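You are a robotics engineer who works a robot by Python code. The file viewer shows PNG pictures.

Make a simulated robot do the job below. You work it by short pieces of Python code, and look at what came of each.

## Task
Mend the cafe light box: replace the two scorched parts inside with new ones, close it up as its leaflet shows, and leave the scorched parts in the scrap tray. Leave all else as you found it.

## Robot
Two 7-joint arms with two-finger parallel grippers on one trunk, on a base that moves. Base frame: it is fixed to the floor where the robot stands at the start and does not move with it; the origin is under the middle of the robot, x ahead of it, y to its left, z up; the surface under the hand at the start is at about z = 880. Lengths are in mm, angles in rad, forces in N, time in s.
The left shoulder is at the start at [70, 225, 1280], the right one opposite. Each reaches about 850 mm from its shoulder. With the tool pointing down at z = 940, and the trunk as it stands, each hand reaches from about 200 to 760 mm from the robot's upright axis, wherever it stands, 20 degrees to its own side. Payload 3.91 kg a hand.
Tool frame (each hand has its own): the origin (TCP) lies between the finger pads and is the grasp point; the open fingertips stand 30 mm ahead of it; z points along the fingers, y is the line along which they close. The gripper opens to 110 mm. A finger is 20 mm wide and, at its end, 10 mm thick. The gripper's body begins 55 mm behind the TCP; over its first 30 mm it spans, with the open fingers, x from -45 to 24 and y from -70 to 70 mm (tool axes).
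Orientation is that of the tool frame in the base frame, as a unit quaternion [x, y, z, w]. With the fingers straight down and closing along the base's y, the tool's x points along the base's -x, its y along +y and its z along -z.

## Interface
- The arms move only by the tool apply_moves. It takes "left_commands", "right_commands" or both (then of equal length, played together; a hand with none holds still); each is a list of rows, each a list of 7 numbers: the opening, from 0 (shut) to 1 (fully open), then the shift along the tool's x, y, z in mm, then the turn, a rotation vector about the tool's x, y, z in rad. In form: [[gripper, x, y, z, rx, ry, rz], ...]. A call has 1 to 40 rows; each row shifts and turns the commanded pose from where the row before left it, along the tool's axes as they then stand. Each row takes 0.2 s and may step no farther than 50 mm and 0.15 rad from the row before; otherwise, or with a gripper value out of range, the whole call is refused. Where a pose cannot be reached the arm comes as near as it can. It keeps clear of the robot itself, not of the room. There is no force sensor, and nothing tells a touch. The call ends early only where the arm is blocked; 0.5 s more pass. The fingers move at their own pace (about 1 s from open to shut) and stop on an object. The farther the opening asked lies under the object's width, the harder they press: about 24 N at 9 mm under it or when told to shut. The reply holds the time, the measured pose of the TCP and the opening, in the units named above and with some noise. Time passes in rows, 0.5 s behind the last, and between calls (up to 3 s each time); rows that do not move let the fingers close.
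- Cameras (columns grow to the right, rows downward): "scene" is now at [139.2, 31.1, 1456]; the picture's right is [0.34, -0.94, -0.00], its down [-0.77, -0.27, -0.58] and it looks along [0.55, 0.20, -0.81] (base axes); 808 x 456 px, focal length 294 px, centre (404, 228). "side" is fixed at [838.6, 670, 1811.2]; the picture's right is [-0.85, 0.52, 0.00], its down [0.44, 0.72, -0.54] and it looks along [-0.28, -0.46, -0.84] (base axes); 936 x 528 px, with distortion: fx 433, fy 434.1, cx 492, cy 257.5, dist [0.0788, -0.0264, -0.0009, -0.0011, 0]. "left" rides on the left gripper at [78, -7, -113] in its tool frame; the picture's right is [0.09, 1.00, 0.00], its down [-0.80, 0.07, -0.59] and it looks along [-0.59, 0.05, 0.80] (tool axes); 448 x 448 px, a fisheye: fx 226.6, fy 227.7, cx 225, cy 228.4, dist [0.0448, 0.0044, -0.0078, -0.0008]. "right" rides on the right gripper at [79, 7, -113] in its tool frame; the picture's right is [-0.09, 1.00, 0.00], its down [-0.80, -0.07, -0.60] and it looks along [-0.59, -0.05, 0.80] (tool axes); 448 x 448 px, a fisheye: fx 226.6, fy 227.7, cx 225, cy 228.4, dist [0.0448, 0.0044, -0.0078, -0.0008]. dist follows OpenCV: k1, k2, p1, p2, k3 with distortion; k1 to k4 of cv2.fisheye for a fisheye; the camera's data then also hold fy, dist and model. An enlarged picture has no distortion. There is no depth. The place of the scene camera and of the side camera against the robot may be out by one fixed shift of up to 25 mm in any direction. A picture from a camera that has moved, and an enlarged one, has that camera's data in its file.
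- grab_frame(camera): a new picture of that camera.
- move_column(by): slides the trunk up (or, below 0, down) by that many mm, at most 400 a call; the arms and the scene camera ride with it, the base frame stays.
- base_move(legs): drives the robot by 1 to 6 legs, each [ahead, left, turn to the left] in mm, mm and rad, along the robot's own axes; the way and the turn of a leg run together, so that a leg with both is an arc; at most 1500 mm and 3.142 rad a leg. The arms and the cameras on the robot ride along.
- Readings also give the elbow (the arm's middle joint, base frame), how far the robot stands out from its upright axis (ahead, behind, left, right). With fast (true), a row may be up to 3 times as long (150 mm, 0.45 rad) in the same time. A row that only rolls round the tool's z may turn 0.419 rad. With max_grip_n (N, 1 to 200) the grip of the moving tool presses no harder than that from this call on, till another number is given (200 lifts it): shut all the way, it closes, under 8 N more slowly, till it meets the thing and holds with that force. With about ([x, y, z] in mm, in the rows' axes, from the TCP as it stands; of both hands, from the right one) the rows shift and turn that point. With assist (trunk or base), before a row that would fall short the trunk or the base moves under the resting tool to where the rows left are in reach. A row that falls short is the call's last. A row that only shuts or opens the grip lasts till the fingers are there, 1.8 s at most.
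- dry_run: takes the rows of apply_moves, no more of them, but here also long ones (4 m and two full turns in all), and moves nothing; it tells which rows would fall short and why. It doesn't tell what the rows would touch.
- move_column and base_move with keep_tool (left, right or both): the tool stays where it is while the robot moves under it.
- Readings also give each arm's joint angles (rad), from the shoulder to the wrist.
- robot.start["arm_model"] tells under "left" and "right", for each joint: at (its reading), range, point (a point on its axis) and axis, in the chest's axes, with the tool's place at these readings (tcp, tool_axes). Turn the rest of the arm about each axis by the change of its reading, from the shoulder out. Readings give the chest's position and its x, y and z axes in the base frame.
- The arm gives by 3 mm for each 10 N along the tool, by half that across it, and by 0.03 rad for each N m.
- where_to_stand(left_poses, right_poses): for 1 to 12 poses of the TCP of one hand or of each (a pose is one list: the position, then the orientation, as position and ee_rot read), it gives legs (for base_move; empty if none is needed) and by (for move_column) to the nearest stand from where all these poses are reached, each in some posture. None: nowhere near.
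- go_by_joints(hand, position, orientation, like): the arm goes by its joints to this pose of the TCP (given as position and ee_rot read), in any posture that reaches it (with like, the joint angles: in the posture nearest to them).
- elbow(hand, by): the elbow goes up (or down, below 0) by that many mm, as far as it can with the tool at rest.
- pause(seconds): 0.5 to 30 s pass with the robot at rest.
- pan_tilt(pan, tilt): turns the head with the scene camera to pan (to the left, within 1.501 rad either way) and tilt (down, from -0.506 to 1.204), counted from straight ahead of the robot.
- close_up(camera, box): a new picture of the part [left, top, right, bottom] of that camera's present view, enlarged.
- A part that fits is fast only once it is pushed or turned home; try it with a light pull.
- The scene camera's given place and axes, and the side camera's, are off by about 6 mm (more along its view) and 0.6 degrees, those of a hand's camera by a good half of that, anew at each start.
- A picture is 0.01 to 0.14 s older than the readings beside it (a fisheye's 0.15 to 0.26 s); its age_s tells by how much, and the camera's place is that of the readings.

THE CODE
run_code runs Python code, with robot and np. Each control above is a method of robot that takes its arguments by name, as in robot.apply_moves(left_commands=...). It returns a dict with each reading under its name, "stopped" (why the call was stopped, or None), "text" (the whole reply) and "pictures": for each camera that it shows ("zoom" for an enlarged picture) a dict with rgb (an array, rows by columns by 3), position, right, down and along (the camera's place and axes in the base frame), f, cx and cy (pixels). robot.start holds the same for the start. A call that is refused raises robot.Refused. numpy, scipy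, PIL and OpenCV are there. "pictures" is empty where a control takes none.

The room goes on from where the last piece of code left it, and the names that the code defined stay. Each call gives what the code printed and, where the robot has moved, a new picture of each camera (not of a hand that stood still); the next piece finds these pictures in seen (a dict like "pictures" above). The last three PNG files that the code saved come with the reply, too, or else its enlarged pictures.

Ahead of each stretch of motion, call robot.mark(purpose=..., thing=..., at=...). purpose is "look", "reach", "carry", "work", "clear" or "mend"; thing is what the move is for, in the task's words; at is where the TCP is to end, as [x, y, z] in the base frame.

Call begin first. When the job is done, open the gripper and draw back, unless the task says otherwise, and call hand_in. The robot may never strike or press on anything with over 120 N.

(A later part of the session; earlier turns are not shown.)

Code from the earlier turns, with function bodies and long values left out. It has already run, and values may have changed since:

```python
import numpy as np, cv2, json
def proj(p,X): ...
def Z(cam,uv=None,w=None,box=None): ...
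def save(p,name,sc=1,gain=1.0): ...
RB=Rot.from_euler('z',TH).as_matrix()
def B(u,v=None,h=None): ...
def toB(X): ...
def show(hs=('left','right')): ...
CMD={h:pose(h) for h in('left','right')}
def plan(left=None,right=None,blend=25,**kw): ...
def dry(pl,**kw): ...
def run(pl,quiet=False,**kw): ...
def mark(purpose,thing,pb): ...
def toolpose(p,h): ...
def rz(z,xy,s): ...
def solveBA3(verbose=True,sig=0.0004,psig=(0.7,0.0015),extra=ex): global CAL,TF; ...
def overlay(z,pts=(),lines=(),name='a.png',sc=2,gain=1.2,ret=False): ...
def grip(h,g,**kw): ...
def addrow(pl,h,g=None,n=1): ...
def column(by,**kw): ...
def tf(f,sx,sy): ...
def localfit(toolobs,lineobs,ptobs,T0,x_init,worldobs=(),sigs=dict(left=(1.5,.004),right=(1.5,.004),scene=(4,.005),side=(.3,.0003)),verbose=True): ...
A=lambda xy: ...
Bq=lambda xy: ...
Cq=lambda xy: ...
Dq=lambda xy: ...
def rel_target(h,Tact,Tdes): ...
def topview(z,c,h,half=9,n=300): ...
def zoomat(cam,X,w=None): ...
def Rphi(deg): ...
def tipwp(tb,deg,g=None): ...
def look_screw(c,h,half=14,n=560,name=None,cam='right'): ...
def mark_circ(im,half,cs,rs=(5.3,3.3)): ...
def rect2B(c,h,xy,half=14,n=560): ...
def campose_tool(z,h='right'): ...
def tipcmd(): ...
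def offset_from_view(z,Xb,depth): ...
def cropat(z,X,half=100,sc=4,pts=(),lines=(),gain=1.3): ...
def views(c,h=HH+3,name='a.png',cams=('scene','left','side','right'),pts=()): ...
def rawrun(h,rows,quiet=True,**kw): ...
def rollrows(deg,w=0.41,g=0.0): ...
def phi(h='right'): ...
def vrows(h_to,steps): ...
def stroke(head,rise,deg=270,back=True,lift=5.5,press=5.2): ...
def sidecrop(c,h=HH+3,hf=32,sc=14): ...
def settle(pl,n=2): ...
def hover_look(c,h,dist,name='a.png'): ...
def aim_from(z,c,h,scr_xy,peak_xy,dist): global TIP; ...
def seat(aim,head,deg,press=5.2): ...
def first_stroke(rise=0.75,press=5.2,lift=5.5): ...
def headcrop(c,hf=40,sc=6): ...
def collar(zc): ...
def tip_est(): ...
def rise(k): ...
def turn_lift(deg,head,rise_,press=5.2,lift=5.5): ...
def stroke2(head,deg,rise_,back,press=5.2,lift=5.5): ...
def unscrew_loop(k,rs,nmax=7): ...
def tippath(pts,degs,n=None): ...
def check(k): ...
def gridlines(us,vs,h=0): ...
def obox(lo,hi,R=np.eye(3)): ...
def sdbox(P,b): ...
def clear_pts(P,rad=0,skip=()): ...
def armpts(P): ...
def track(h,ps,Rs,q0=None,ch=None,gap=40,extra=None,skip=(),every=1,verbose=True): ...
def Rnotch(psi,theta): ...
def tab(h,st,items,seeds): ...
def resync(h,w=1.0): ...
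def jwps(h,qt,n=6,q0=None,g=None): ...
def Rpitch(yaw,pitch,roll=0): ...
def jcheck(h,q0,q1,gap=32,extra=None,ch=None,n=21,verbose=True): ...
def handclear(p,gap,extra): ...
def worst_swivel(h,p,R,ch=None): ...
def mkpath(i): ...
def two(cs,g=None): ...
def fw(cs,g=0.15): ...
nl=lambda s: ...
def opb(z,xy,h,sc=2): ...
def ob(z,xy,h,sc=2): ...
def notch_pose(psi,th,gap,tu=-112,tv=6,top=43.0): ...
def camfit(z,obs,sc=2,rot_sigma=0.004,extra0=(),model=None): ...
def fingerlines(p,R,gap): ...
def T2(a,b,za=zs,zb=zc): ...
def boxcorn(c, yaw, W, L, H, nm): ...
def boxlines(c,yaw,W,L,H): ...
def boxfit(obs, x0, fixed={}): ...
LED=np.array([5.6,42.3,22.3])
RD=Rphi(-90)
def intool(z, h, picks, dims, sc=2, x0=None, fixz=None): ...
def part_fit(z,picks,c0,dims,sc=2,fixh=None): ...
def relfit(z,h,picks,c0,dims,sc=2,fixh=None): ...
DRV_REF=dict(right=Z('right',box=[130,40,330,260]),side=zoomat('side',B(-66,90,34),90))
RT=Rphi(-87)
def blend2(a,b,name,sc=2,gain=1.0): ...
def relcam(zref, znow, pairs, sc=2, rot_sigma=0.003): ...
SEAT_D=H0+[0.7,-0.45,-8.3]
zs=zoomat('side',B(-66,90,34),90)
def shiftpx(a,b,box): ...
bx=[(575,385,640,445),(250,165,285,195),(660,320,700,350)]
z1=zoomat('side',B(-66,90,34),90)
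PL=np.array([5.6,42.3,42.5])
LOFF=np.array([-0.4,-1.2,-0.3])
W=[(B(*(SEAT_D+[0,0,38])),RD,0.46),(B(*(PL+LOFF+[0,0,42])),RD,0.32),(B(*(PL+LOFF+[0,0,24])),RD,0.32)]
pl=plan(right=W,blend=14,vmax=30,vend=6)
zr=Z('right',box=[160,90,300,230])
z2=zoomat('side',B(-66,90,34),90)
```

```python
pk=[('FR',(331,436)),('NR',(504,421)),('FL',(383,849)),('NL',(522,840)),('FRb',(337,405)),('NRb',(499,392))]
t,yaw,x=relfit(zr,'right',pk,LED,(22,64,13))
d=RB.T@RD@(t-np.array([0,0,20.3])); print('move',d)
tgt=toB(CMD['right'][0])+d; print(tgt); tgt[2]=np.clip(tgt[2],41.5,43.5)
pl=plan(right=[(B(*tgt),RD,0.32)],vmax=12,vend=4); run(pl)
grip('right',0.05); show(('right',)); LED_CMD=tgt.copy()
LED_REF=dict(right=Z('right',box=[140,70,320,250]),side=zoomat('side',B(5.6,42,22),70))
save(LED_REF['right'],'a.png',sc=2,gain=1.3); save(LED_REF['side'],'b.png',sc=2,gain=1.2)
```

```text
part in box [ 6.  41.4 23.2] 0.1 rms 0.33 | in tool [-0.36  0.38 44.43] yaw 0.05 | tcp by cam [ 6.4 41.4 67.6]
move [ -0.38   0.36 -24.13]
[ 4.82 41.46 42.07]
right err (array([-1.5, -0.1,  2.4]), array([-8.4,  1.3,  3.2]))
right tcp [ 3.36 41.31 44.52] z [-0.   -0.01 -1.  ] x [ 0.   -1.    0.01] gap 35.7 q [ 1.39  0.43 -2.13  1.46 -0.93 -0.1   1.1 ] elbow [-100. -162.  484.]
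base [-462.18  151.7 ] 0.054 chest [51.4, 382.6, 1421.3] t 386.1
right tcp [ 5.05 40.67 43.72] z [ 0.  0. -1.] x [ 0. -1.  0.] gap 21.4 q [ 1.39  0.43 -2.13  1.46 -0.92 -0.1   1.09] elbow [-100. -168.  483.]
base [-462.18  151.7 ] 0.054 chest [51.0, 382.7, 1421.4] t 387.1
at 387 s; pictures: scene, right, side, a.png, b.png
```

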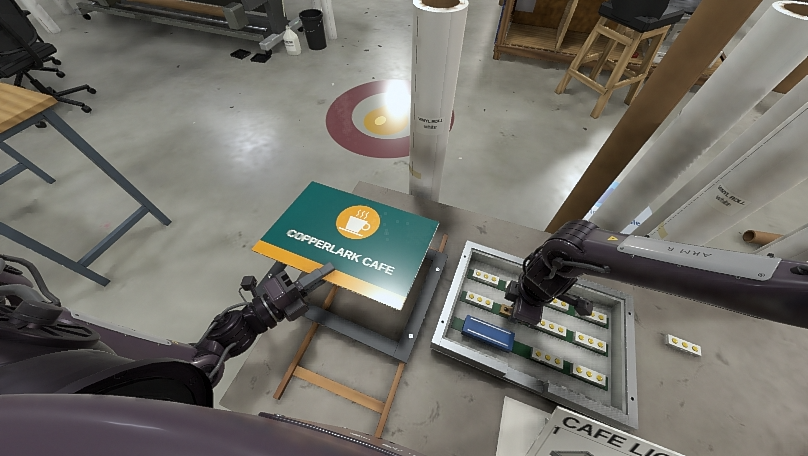

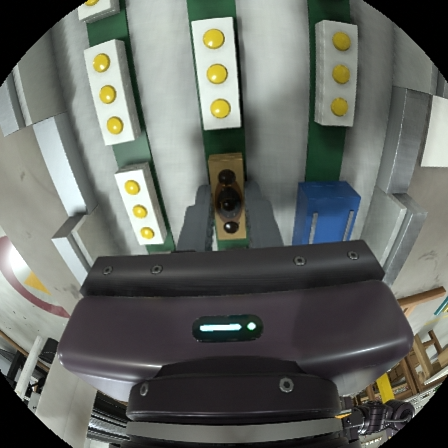

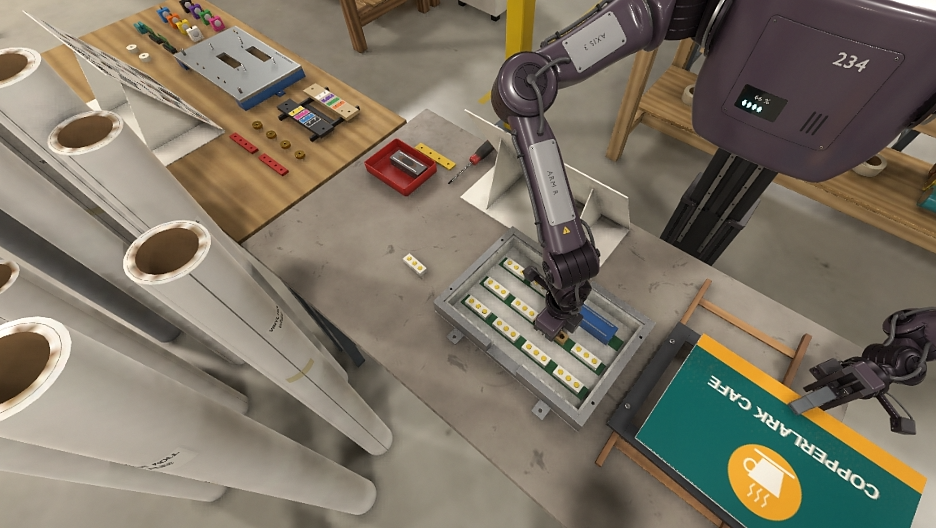

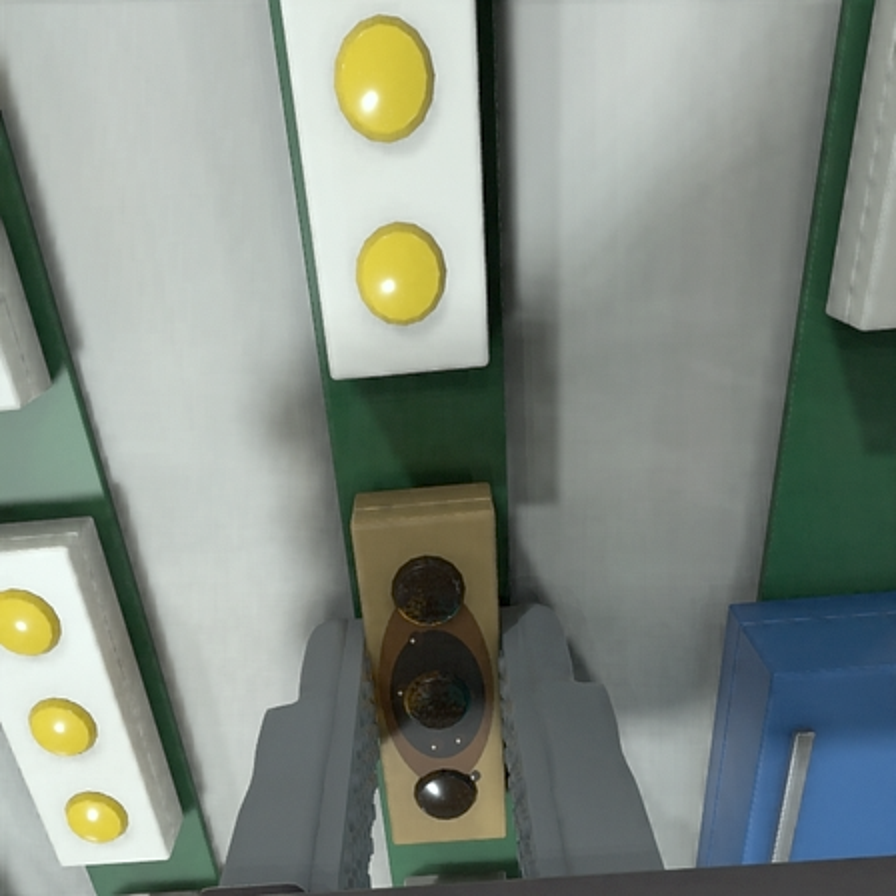

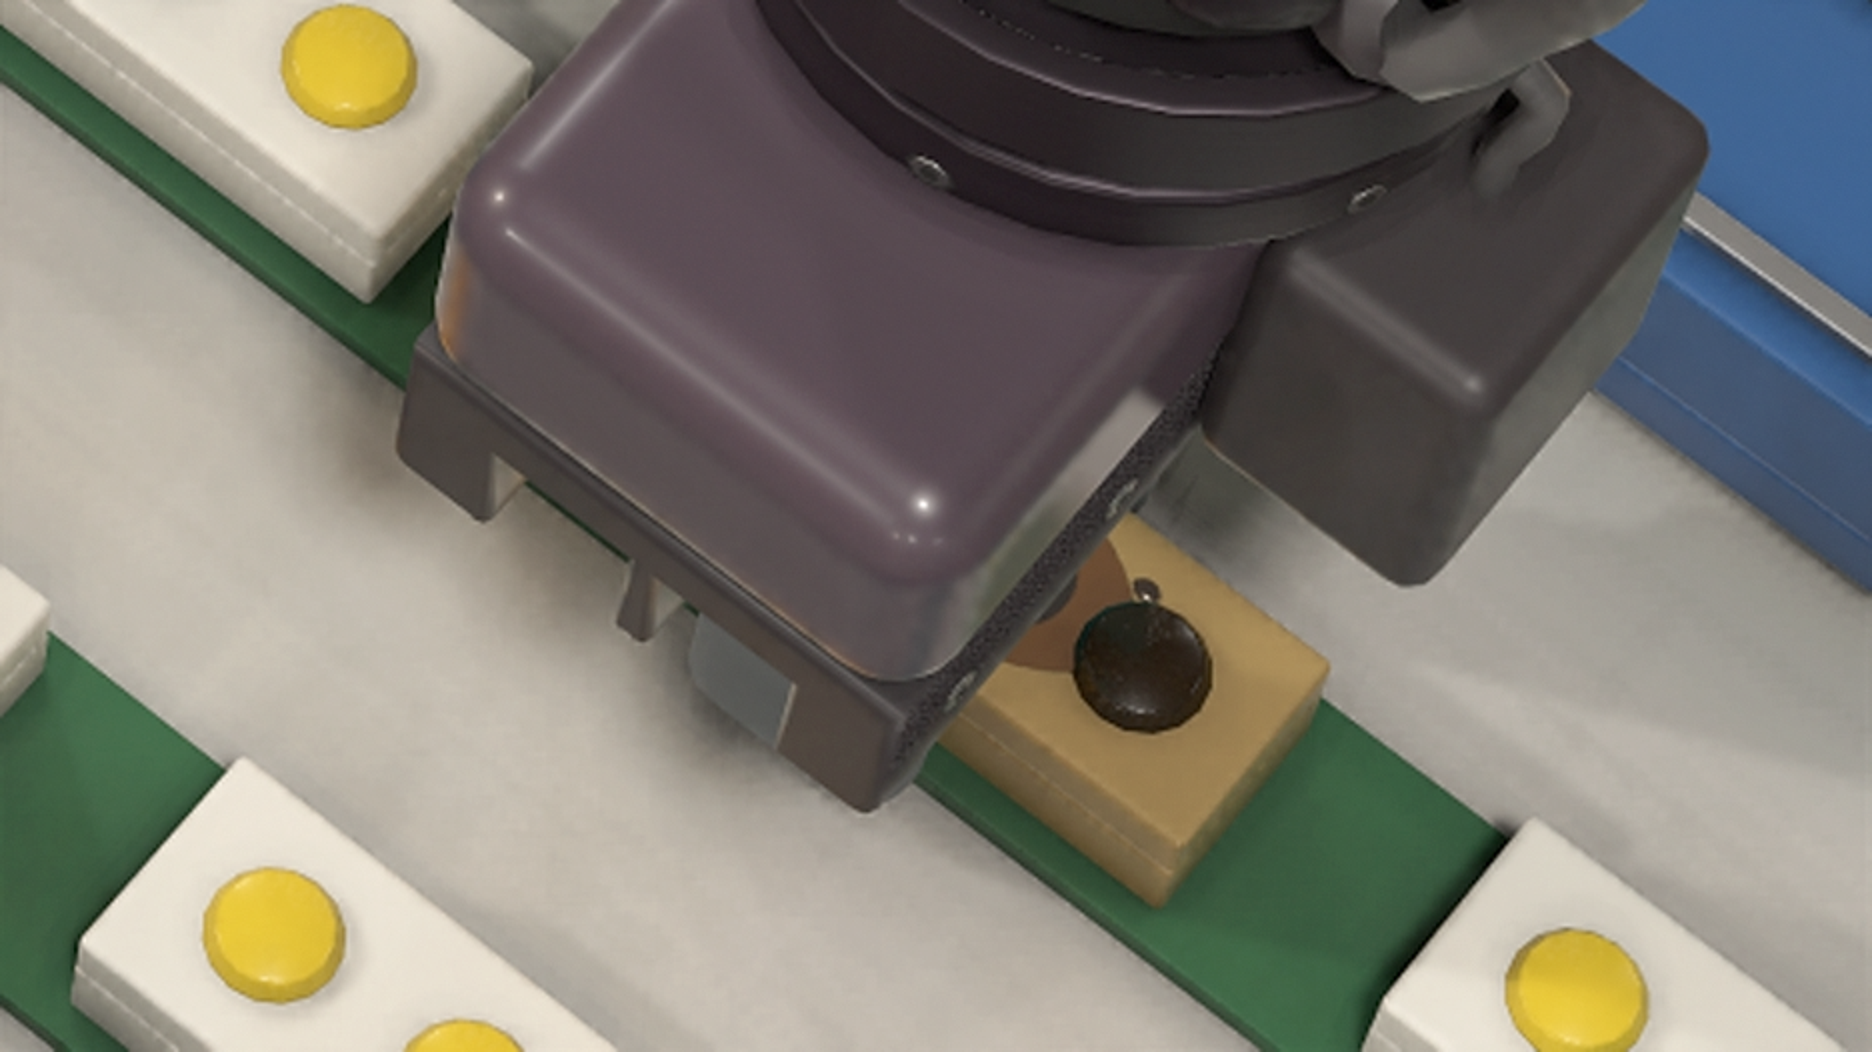

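```python
mark('work','scorched LED module',LED_CMD+[0,0,10])
pl=plan(right=[(B(*(LED_CMD+[0,0,10])),RD,0.05)],vmax=3.5,vend=3); run(pl)
zr=Z('right',box=[140,70,320,250]); s,c=shiftpx(LED_REF['right'],zr,(185,240,250,320)); s2,c2=shiftpx(LED_REF['side'],zoomat('side',B(5.6,42,22),70),(90,420,190,510))
print('in hand',s,c,'housing',s2,c2)
TL=np.array([-85.0,-558.,36.0])
if np.abs(s).max()<2 and np.abs(s2).max()<1:
    mark('carry','scorched LED module',TL)
    W=[(B(*(LED_CMD+[0,0,72])),RD,0.05),(B(-20,-200,125),RD,0.05),(B(-55,-420,125),Rphi(-88),0.05),(B(*(TL+[0,0,68])),RT,0.05),(B(*(TL+[0,0,9])),RT,0.05)]
    pl=plan(right=W,blend=28,vend=6); settle(pl,1)
    if dry(pl): run(pl)
    zr=Z('right',box=[90,20,360,280]); zs=zoomat('side',B(-115,-588,20),110); zp=zoomat('side',B(5.6,42,22),70)
    overlay(zs,lines=boxlines((*TL[:2],TL[2]+9-20),np.radians(3),22,64,13),name='a.png',sc=1.5); save(zr,'b.png',sc=2); save(zp,'c.png',sc=2)
```

```text
right err (array([-1.2,  0.7,  0.7]), array([-1.2,  1.6,  3.2]))
right tcp [ 3.63 42.17 52.82] z [-0. -0. -1.] x [ 0. -1.  0.] gap 21.4 q [ 1.42  0.43 -2.14  1.48 -0.92 -0.09  1.11] elbow [ -99. -164.  492.]
base [-462.27  151.73] 0.054 chest [51.3, 383.9, 1423.8] t 388.2
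in hand [-0.07 -0.06] 0.96 housing [ 0.   -0.01] 1.0
dry 20 rows: every row is in reach
right err (array([-1.2, -0.1,  1.2]), array([-4.4, -0.9, -0.3]))
right tcp [ -86.15 -558.07   46.22] z [ 0. -0. -1.] x [ 0.05 -1.    0.  ] gap 21.4 q [ 0.96  1.03 -2.14  0.34 -0.64  0.78 -0.17] elbow [-231. -310.  438.]
base [-462.18  151.7 ] 0.054 chest [50.0, 380.0, 1422.7] t 393.2
at 393 s; pictures: scene, right, side, a.png, b.png, c.png
```

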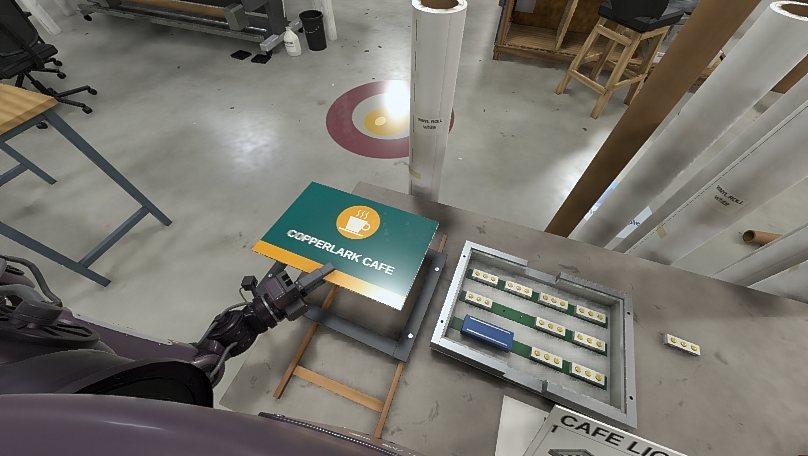

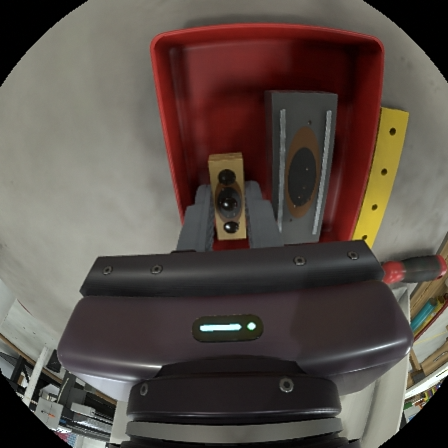

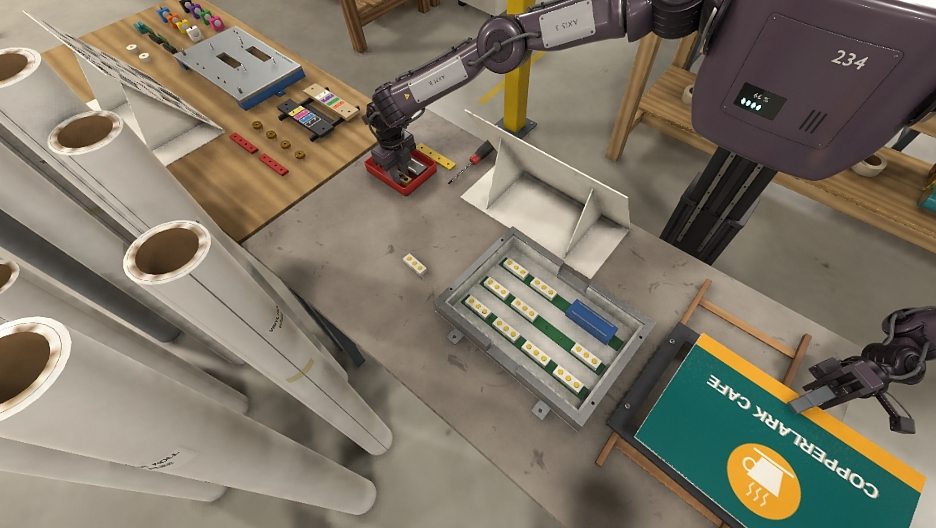

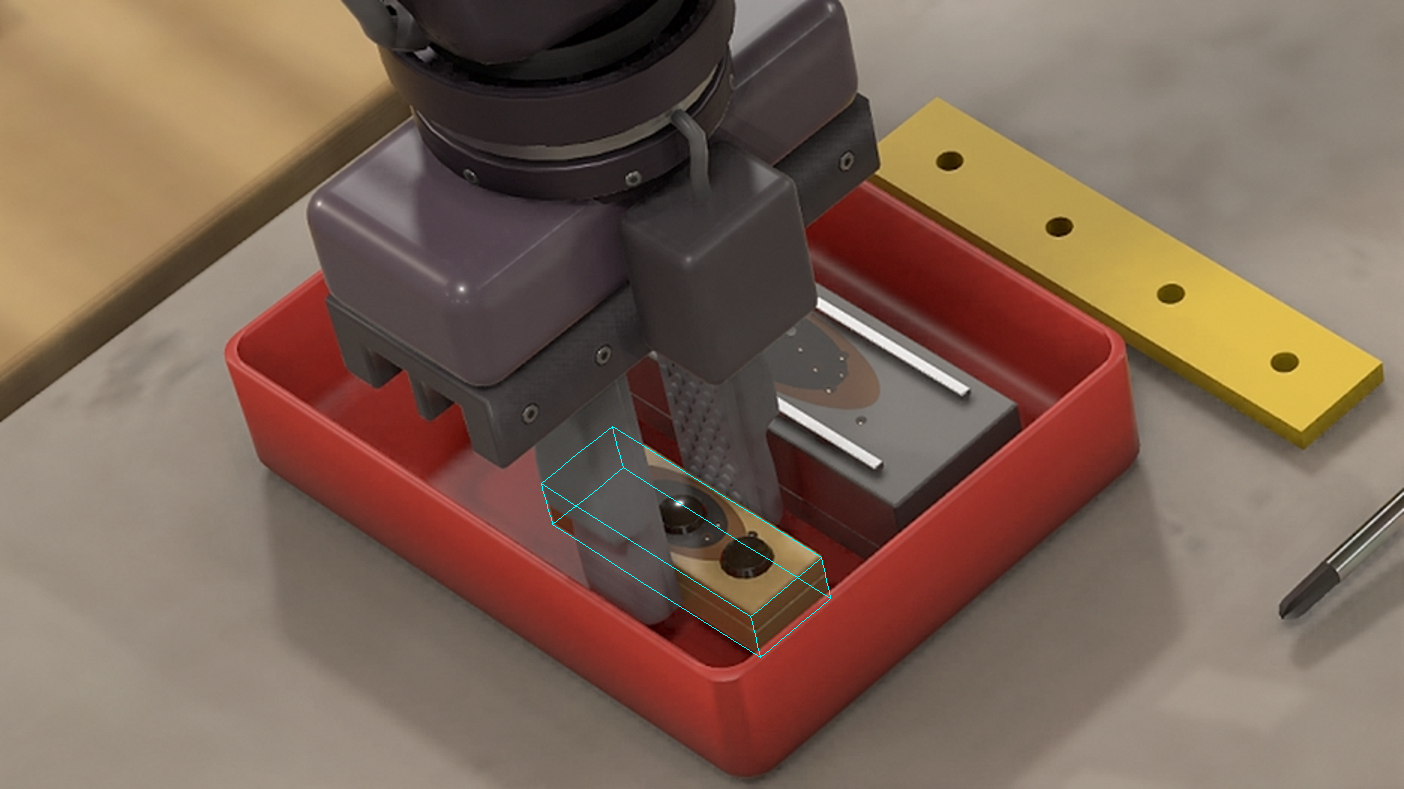

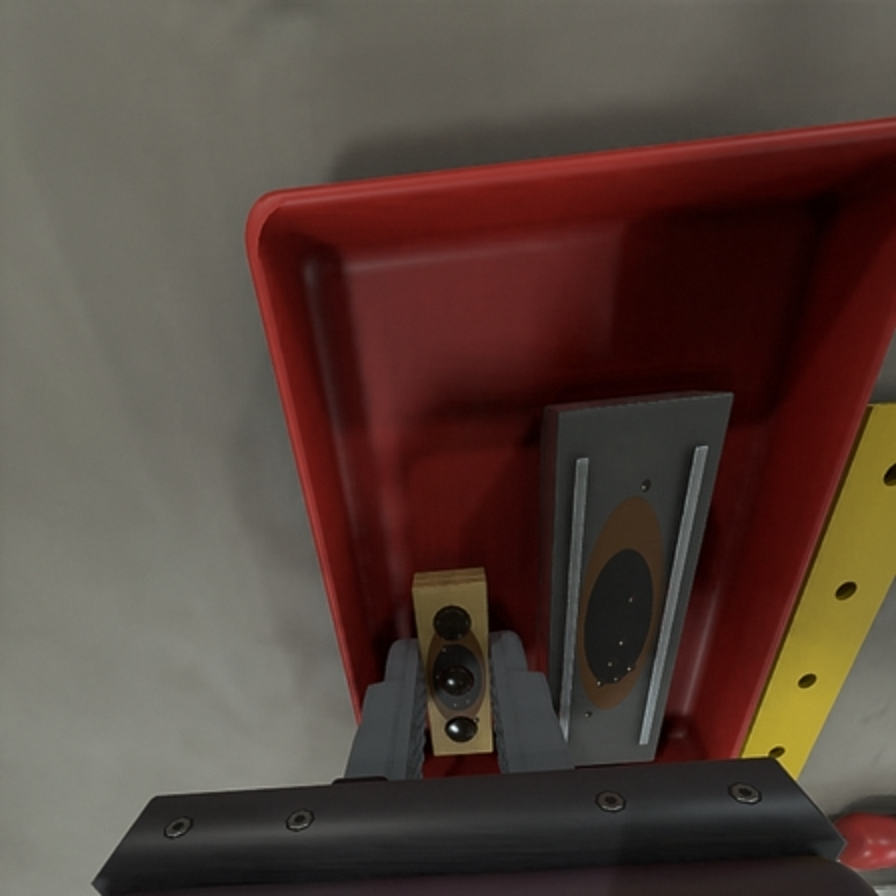

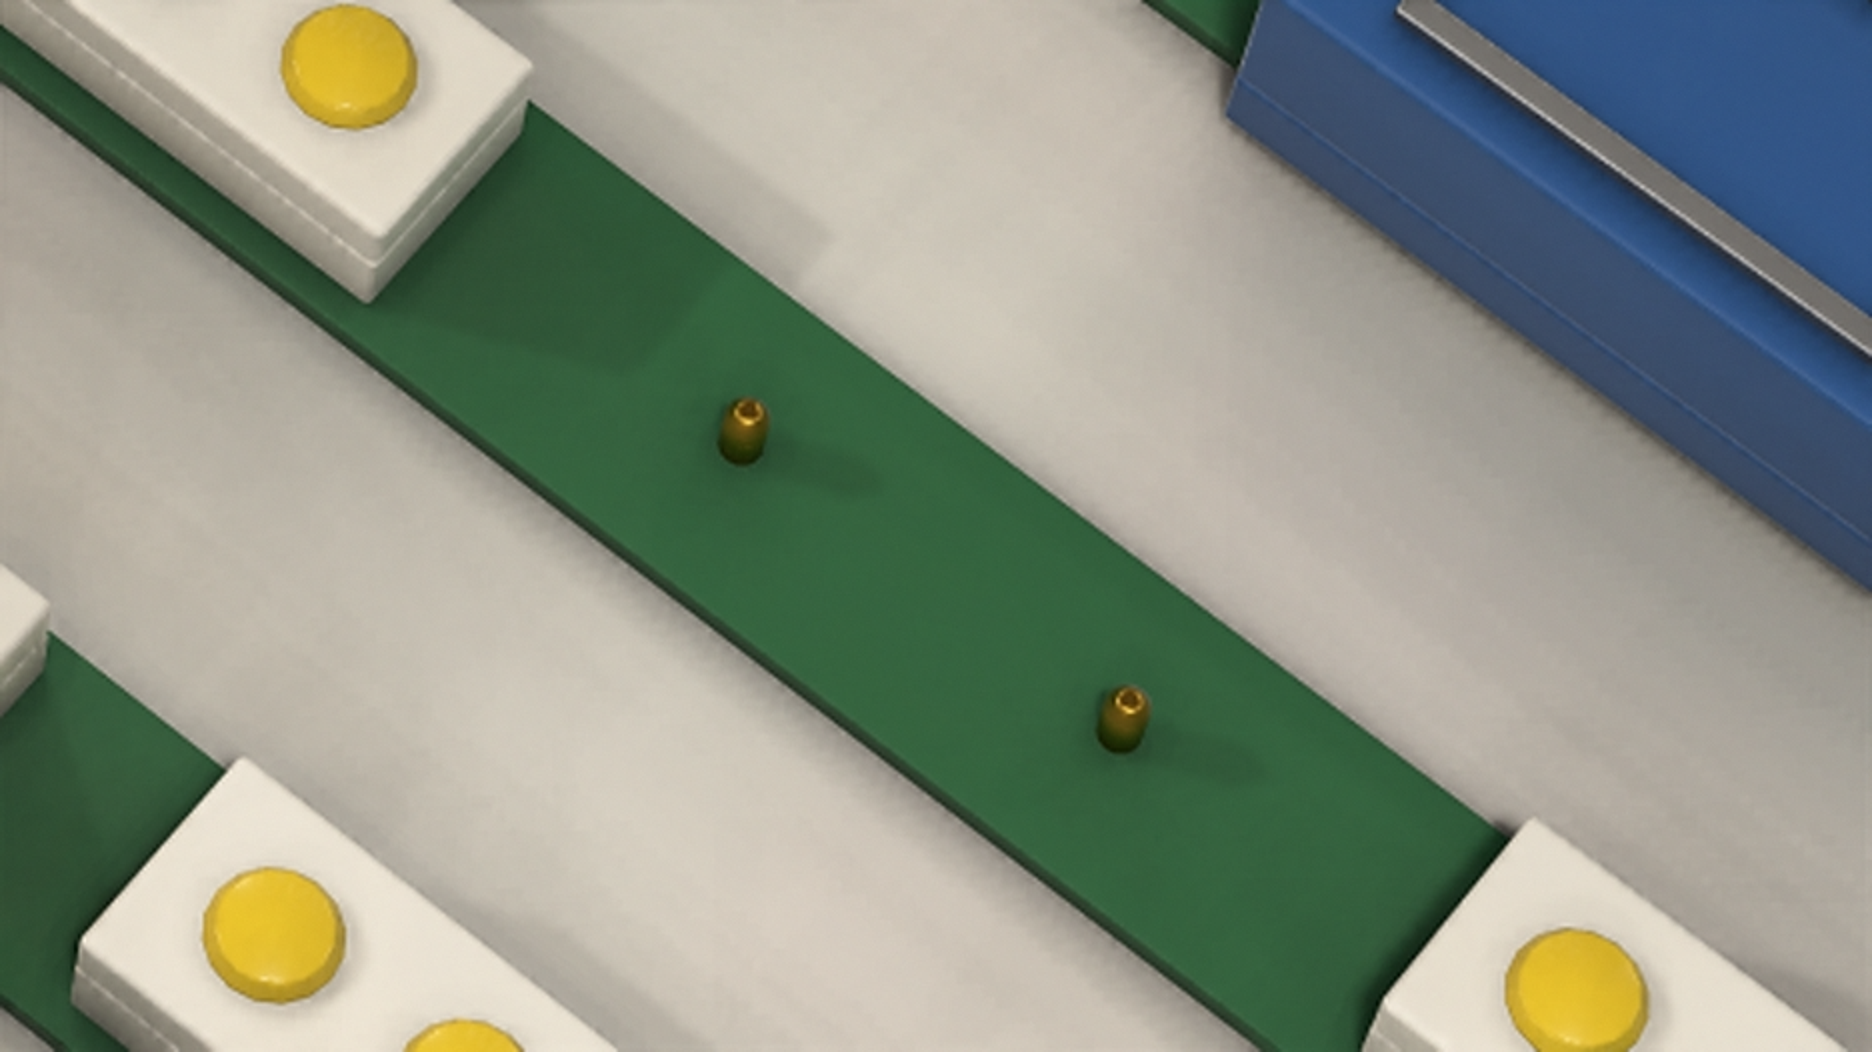

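```python
pl=plan(right=[(B(*(TL+[0,0,0.3])),RT,0.05)],vmax=5,vend=2.5); run(pl)
mark('clear','scorched LED module',TL+[0,0,60])
grip('right',0.25)
RNL=Rphi(-92.2); PNL=np.array([84.0,-326.9,33.0])
W=[(B(*(TL+[0,0,68])),RT,0.25),(B(*(PNL+[-6,-10,68])),RNL,0.34),(B(*(PNL+[0,0,25])),RNL,0.34)]
pl=plan(right=W,blend=22,vend=6); settle(pl,1)
print([toB(p).round(0) for p in pl['right']['ps']])
mark('reach','new LED module',PNL)
if dry(pl): run(pl)
zr=Z('right',box=[160,90,300,230]); overlay(zr,lines=boxlines((84,-326.9,13),np.radians(-2.2),22,64,13),name='a.png',sc=2,gain=1.0)
zs=zoomat('side',B(-115,-588,20),110); save(zs,'b.png',sc=1.5)
```

```text
right err (array([-1.1, -1.2,  0.7]), array([-2.8,  0.4,  2.5]))
right tcp [ -86.1  -559.24   37.02] z [-0. -0. -1.] x [ 0.06 -1.    0.  ] gap 21.4 q [ 0.89  0.97 -2.18  0.25 -0.55  0.86 -0.08] elbow [-229. -302.  419.]
base [-462.18  151.7 ] 0.054 chest [50.0, 380.2, 1422.7] t 394.0
[array([ -85., -558.,   63.]), array([ -81., -552.,  100.]), array([ -55., -517.,  103.]), array([ -29., -482.,  103.]), array([  -2., -446.,  102.]), array([  24., -411.,  102.]), array([  49., -377.,  102.]), array([  69., -349.,  101.]), array([  80., -333.,   85.]), array([  83., -329.,   68.]), array([  84., -327.,   58.]), array([  84., -327.,   58.])]
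dry 12 rows: every row is in reach
right err (array([ 1. , -0.8,  0.7]), array([ 1.2, -1.6,  0. ]))
right tcp [  85.01 -327.74   58.72] z [ 0.  0. -1.] x [-0.04 -1.   -0.  ] gap 37.4 q [ 1.25  0.81 -1.97  0.71 -0.96  0.3   0.14] elbow [-163. -261.  470.]
base [-462.18  151.7 ] 0.054 chest [52.4, 382.0, 1426.5] t 398.1
at 398 s; pictures: scene, right, side, a.png, b.png
```

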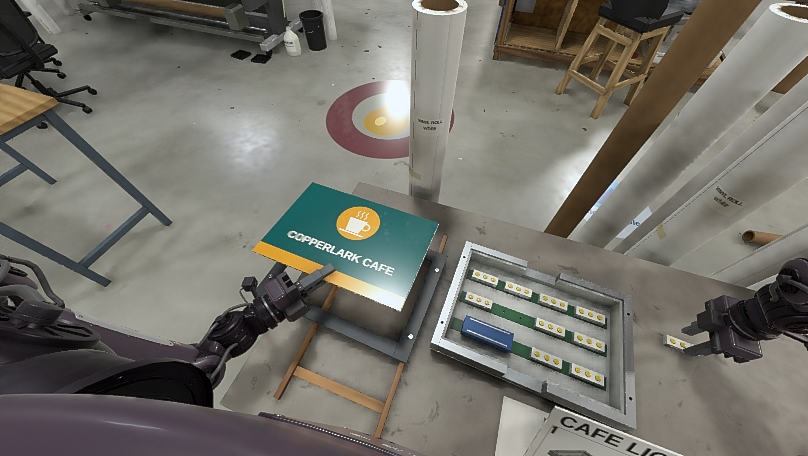

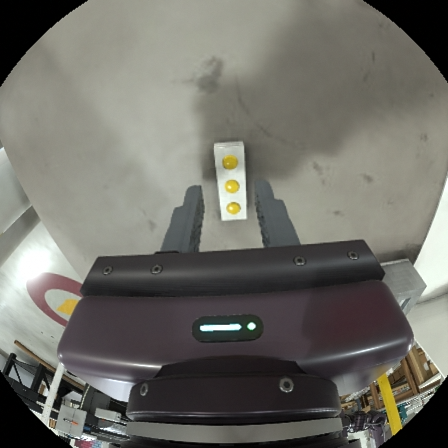

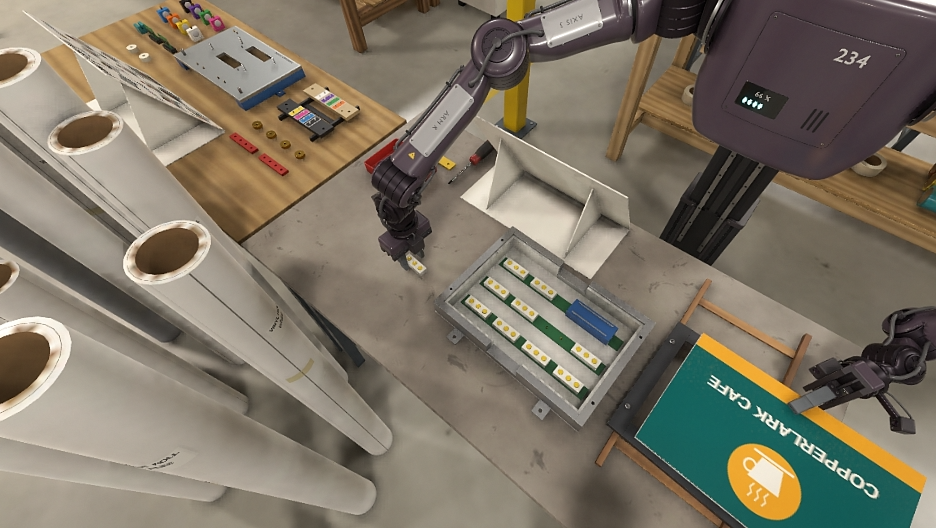

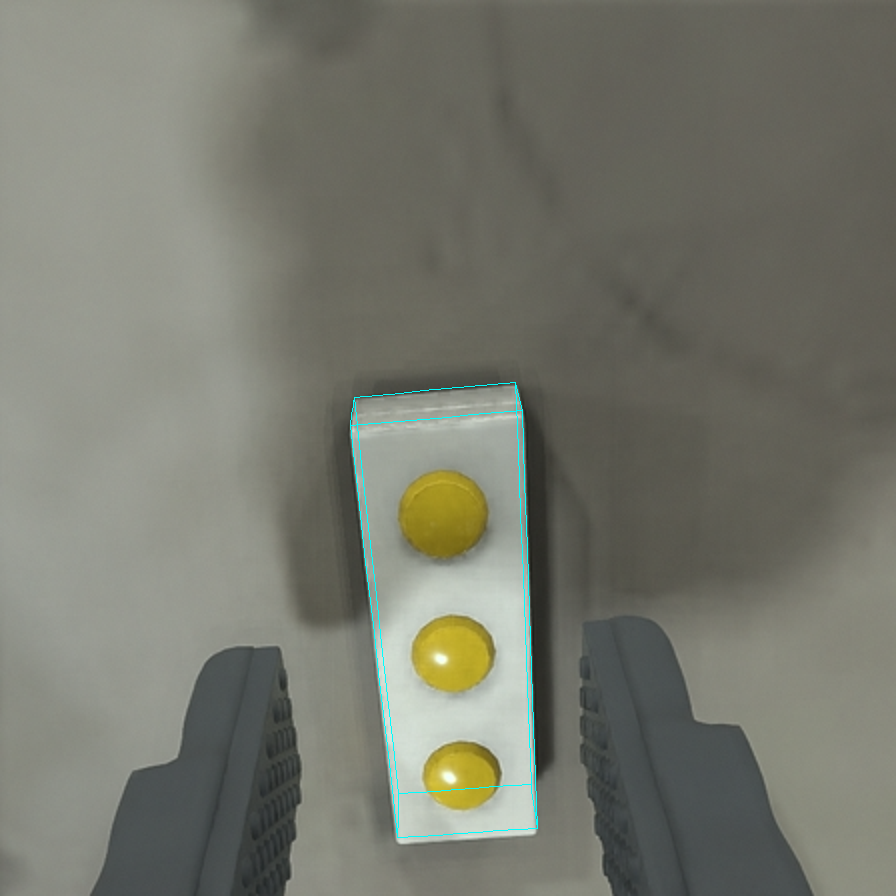

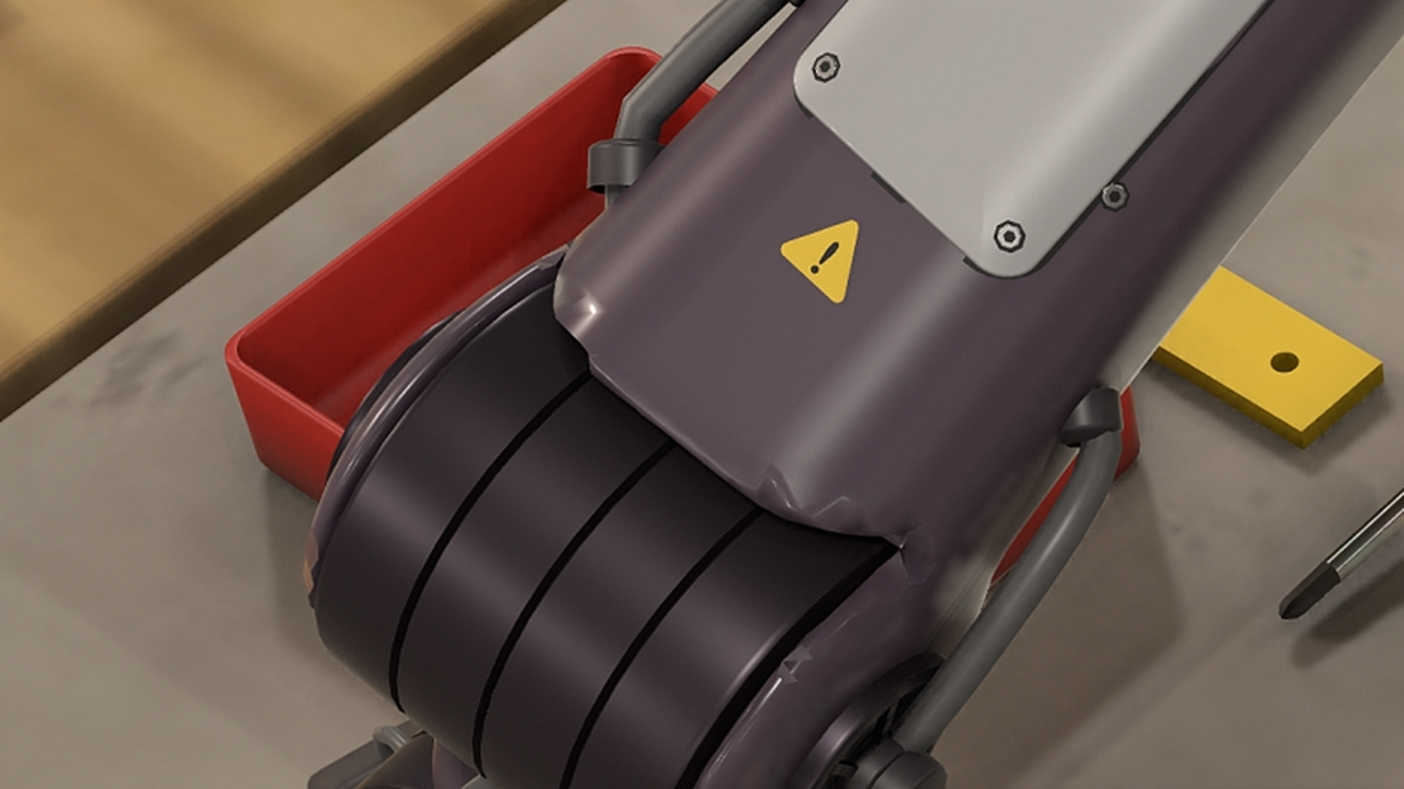

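```python
pk=[('FR',(350,433)),('NR',(523,417)),('FL',(397,844)),('NL',(538,834)),('FRb',(355,399)),('NRb',(517,386))]
t,yaw,x=relfit(zr,'right',pk,(84,-326.9,13),(22,64,13))
d=RB.T@RNL@(t-np.array([0,-0.4,20.6])); print('move',d)
tgt=toB(CMD['right'][0])+d; print(tgt); tgt[2]=np.clip(tgt[2],32.0,34.5)
pl=plan(right=[(B(*tgt),RNL,0.34)],vmax=12,vend=4); run(pl)
grip('right',0.05); show(('right',)); NL_CMD=tgt.copy()
zr=Z('right',box=[140,70,320,250]); save(zr,'a.png',sc=2); blend2(LED_REF['right'],zr,'b.png')
```

```text
part in box [  83.9 -326.6   14.4] -2.28 rms 0.58 | in tool [-0.12  2.8  45.05] yaw 0.05 | tcp by cam [  86.7 -326.8   59.5]
move [ -3.2    0.24 -24.45]
[  80.8  -326.66   33.55]
right err (array([-0.4, -0.9, -1. ]), array([ 1.2, -1.6,  0. ]))
right tcp [  80.36 -327.53   32.52] z [ 0.  0. -1.] x [-0.04 -1.   -0.  ] gap 37.4 q [ 1.18  0.76 -1.97  0.63 -0.92  0.33  0.13] elbow [-159. -249.  454.]
base [-462.18  151.7 ] 0.054 chest [52.5, 382.1, 1426.5] t 398.9
right tcp [  80.58 -327.5    32.62] z [ 0.  0. -1.] x [-0.04 -1.    0.  ] gap 21.2 q [ 1.18  0.76 -1.97  0.62 -0.92  0.33  0.13] elbow [-158. -249.  452.]
base [-462.18  151.7 ] 0.054 chest [52.4, 382.0, 1426.5] t 399.9
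at 400 s; pictures: scene, right, side, a.png, b.png
```

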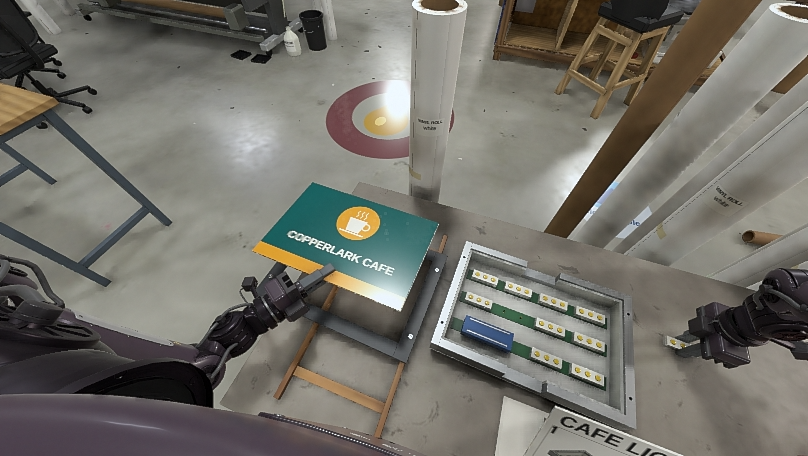

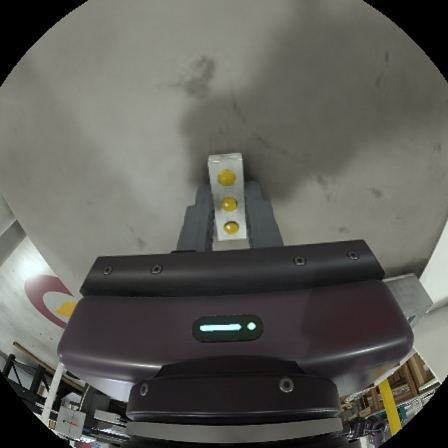

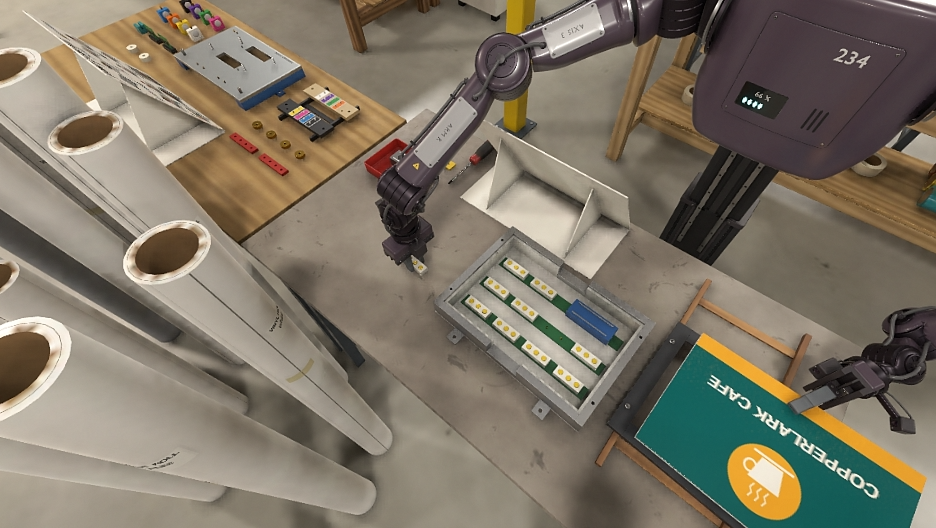

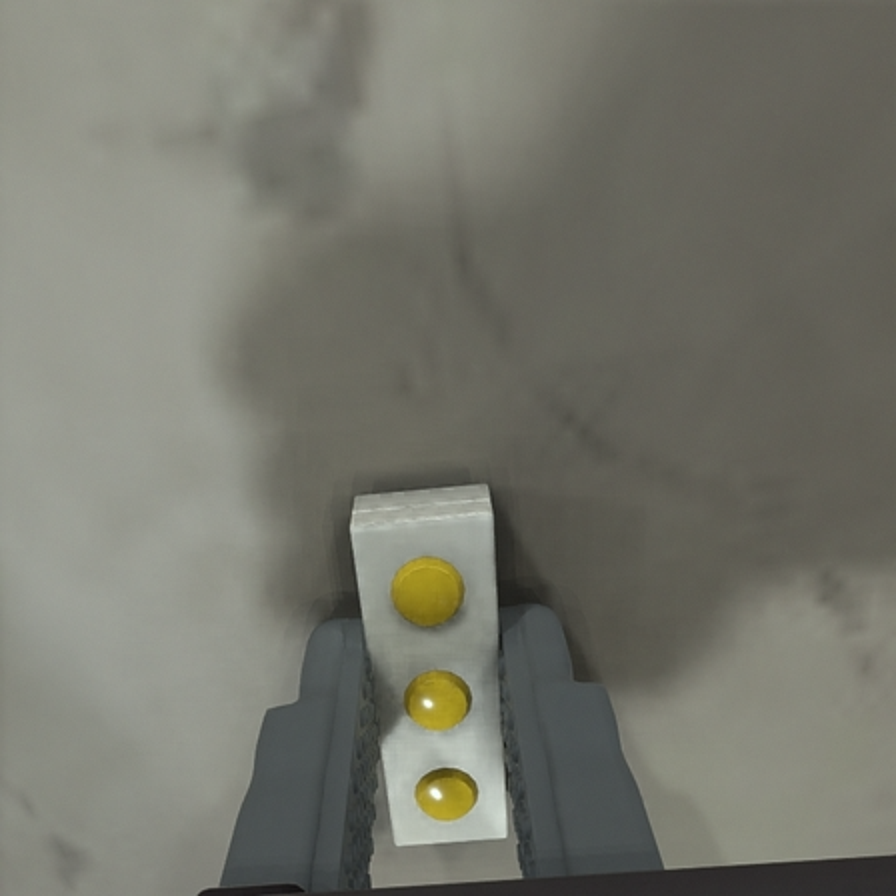

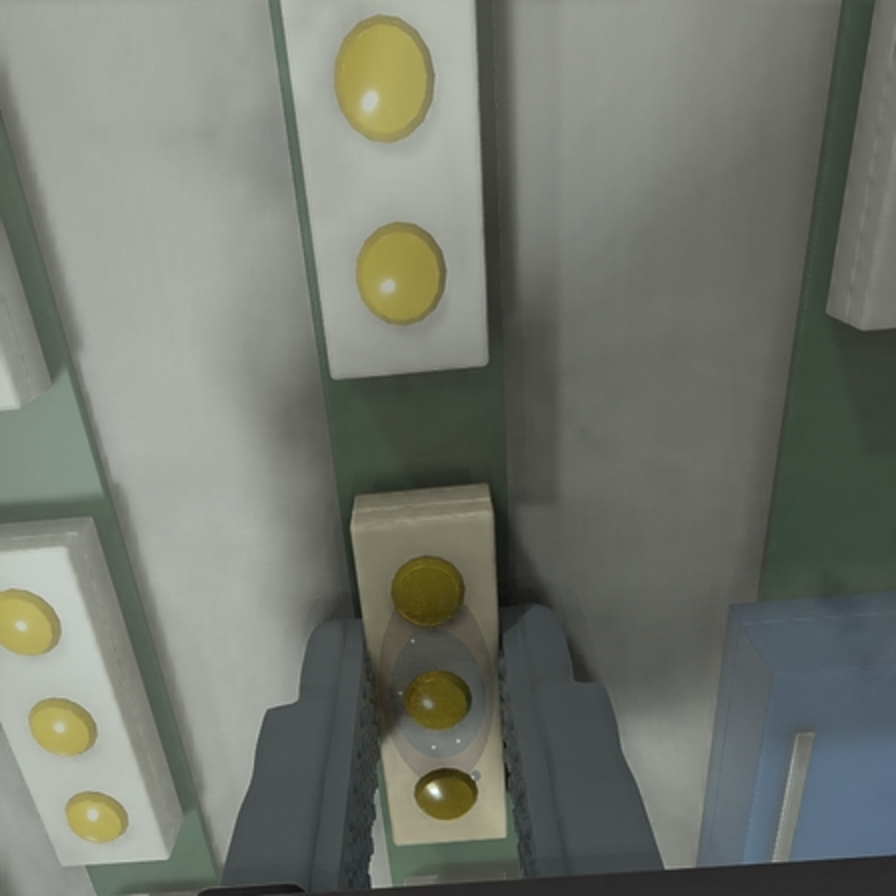

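```python
SEAT_L=LED_CMD+[0.7,0,0]
mark('carry','new LED module',SEAT_L)
W=[(B(*(NL_CMD+[0,6,78])),RNL,0.05),(B(45,-160,115),Rphi(-91),0.05),(B(*(SEAT_L+[0,-6,58])),RD,0.05),(B(*(SEAT_L+[0,0,9.5])),RD,0.05)]
pl=plan(right=W,blend=24,vmax=40,vend=5); settle(pl,2)
print([toB(p).round(0) for p in pl['right']['ps']])
if dry(pl): run(pl)
zr=Z('right',box=[140,70,320,250]); zs=zoomat('side',B(5.6,42,22),70)
overlay(zs,lines=boxlines(LED+[0,0,9.5],0,22,64,13),name='a.png',sc=2,gain=1.2); save(zr,'b.png',sc=2,gain=1.2)
```

```text
[array([  81., -325.,   58.]), array([  81., -321.,   94.]), array([  75., -293.,  112.]), array([  66., -256.,  113.]), array([  58., -220.,  114.]), array([  50., -183.,  115.]), array([  42., -146.,  114.]), array([  35., -110.,  111.]), array([ 27., -73., 108.]), array([ 20., -36., 106.]), array([ 13.,  -0., 103.]), array([ 7., 29., 96.]), array([ 6., 38., 76.]), array([ 6., 40., 60.]), array([ 6., 41., 52.]), array([ 6., 41., 52.]), array([ 6., 41., 52.])]
dry 17 rows: every row is in reach
right err (array([-0.7,  1. ,  0.3]), array([-4.,  2., -4.]))
right tcp [ 4.86 42.41 51.92] z [-0. -0. -1.] x [-0. -1.  0.] gap 21.2 q [ 1.23  0.51 -1.84  1.44 -1.1  -0.24  0.97] elbow [-119. -183.  449.]
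base [-462.18  151.7 ] 0.054 chest [51.0, 383.1, 1421.7] t 404.1
at 404 s; pictures: scene, right, side, a.png, b.png
```

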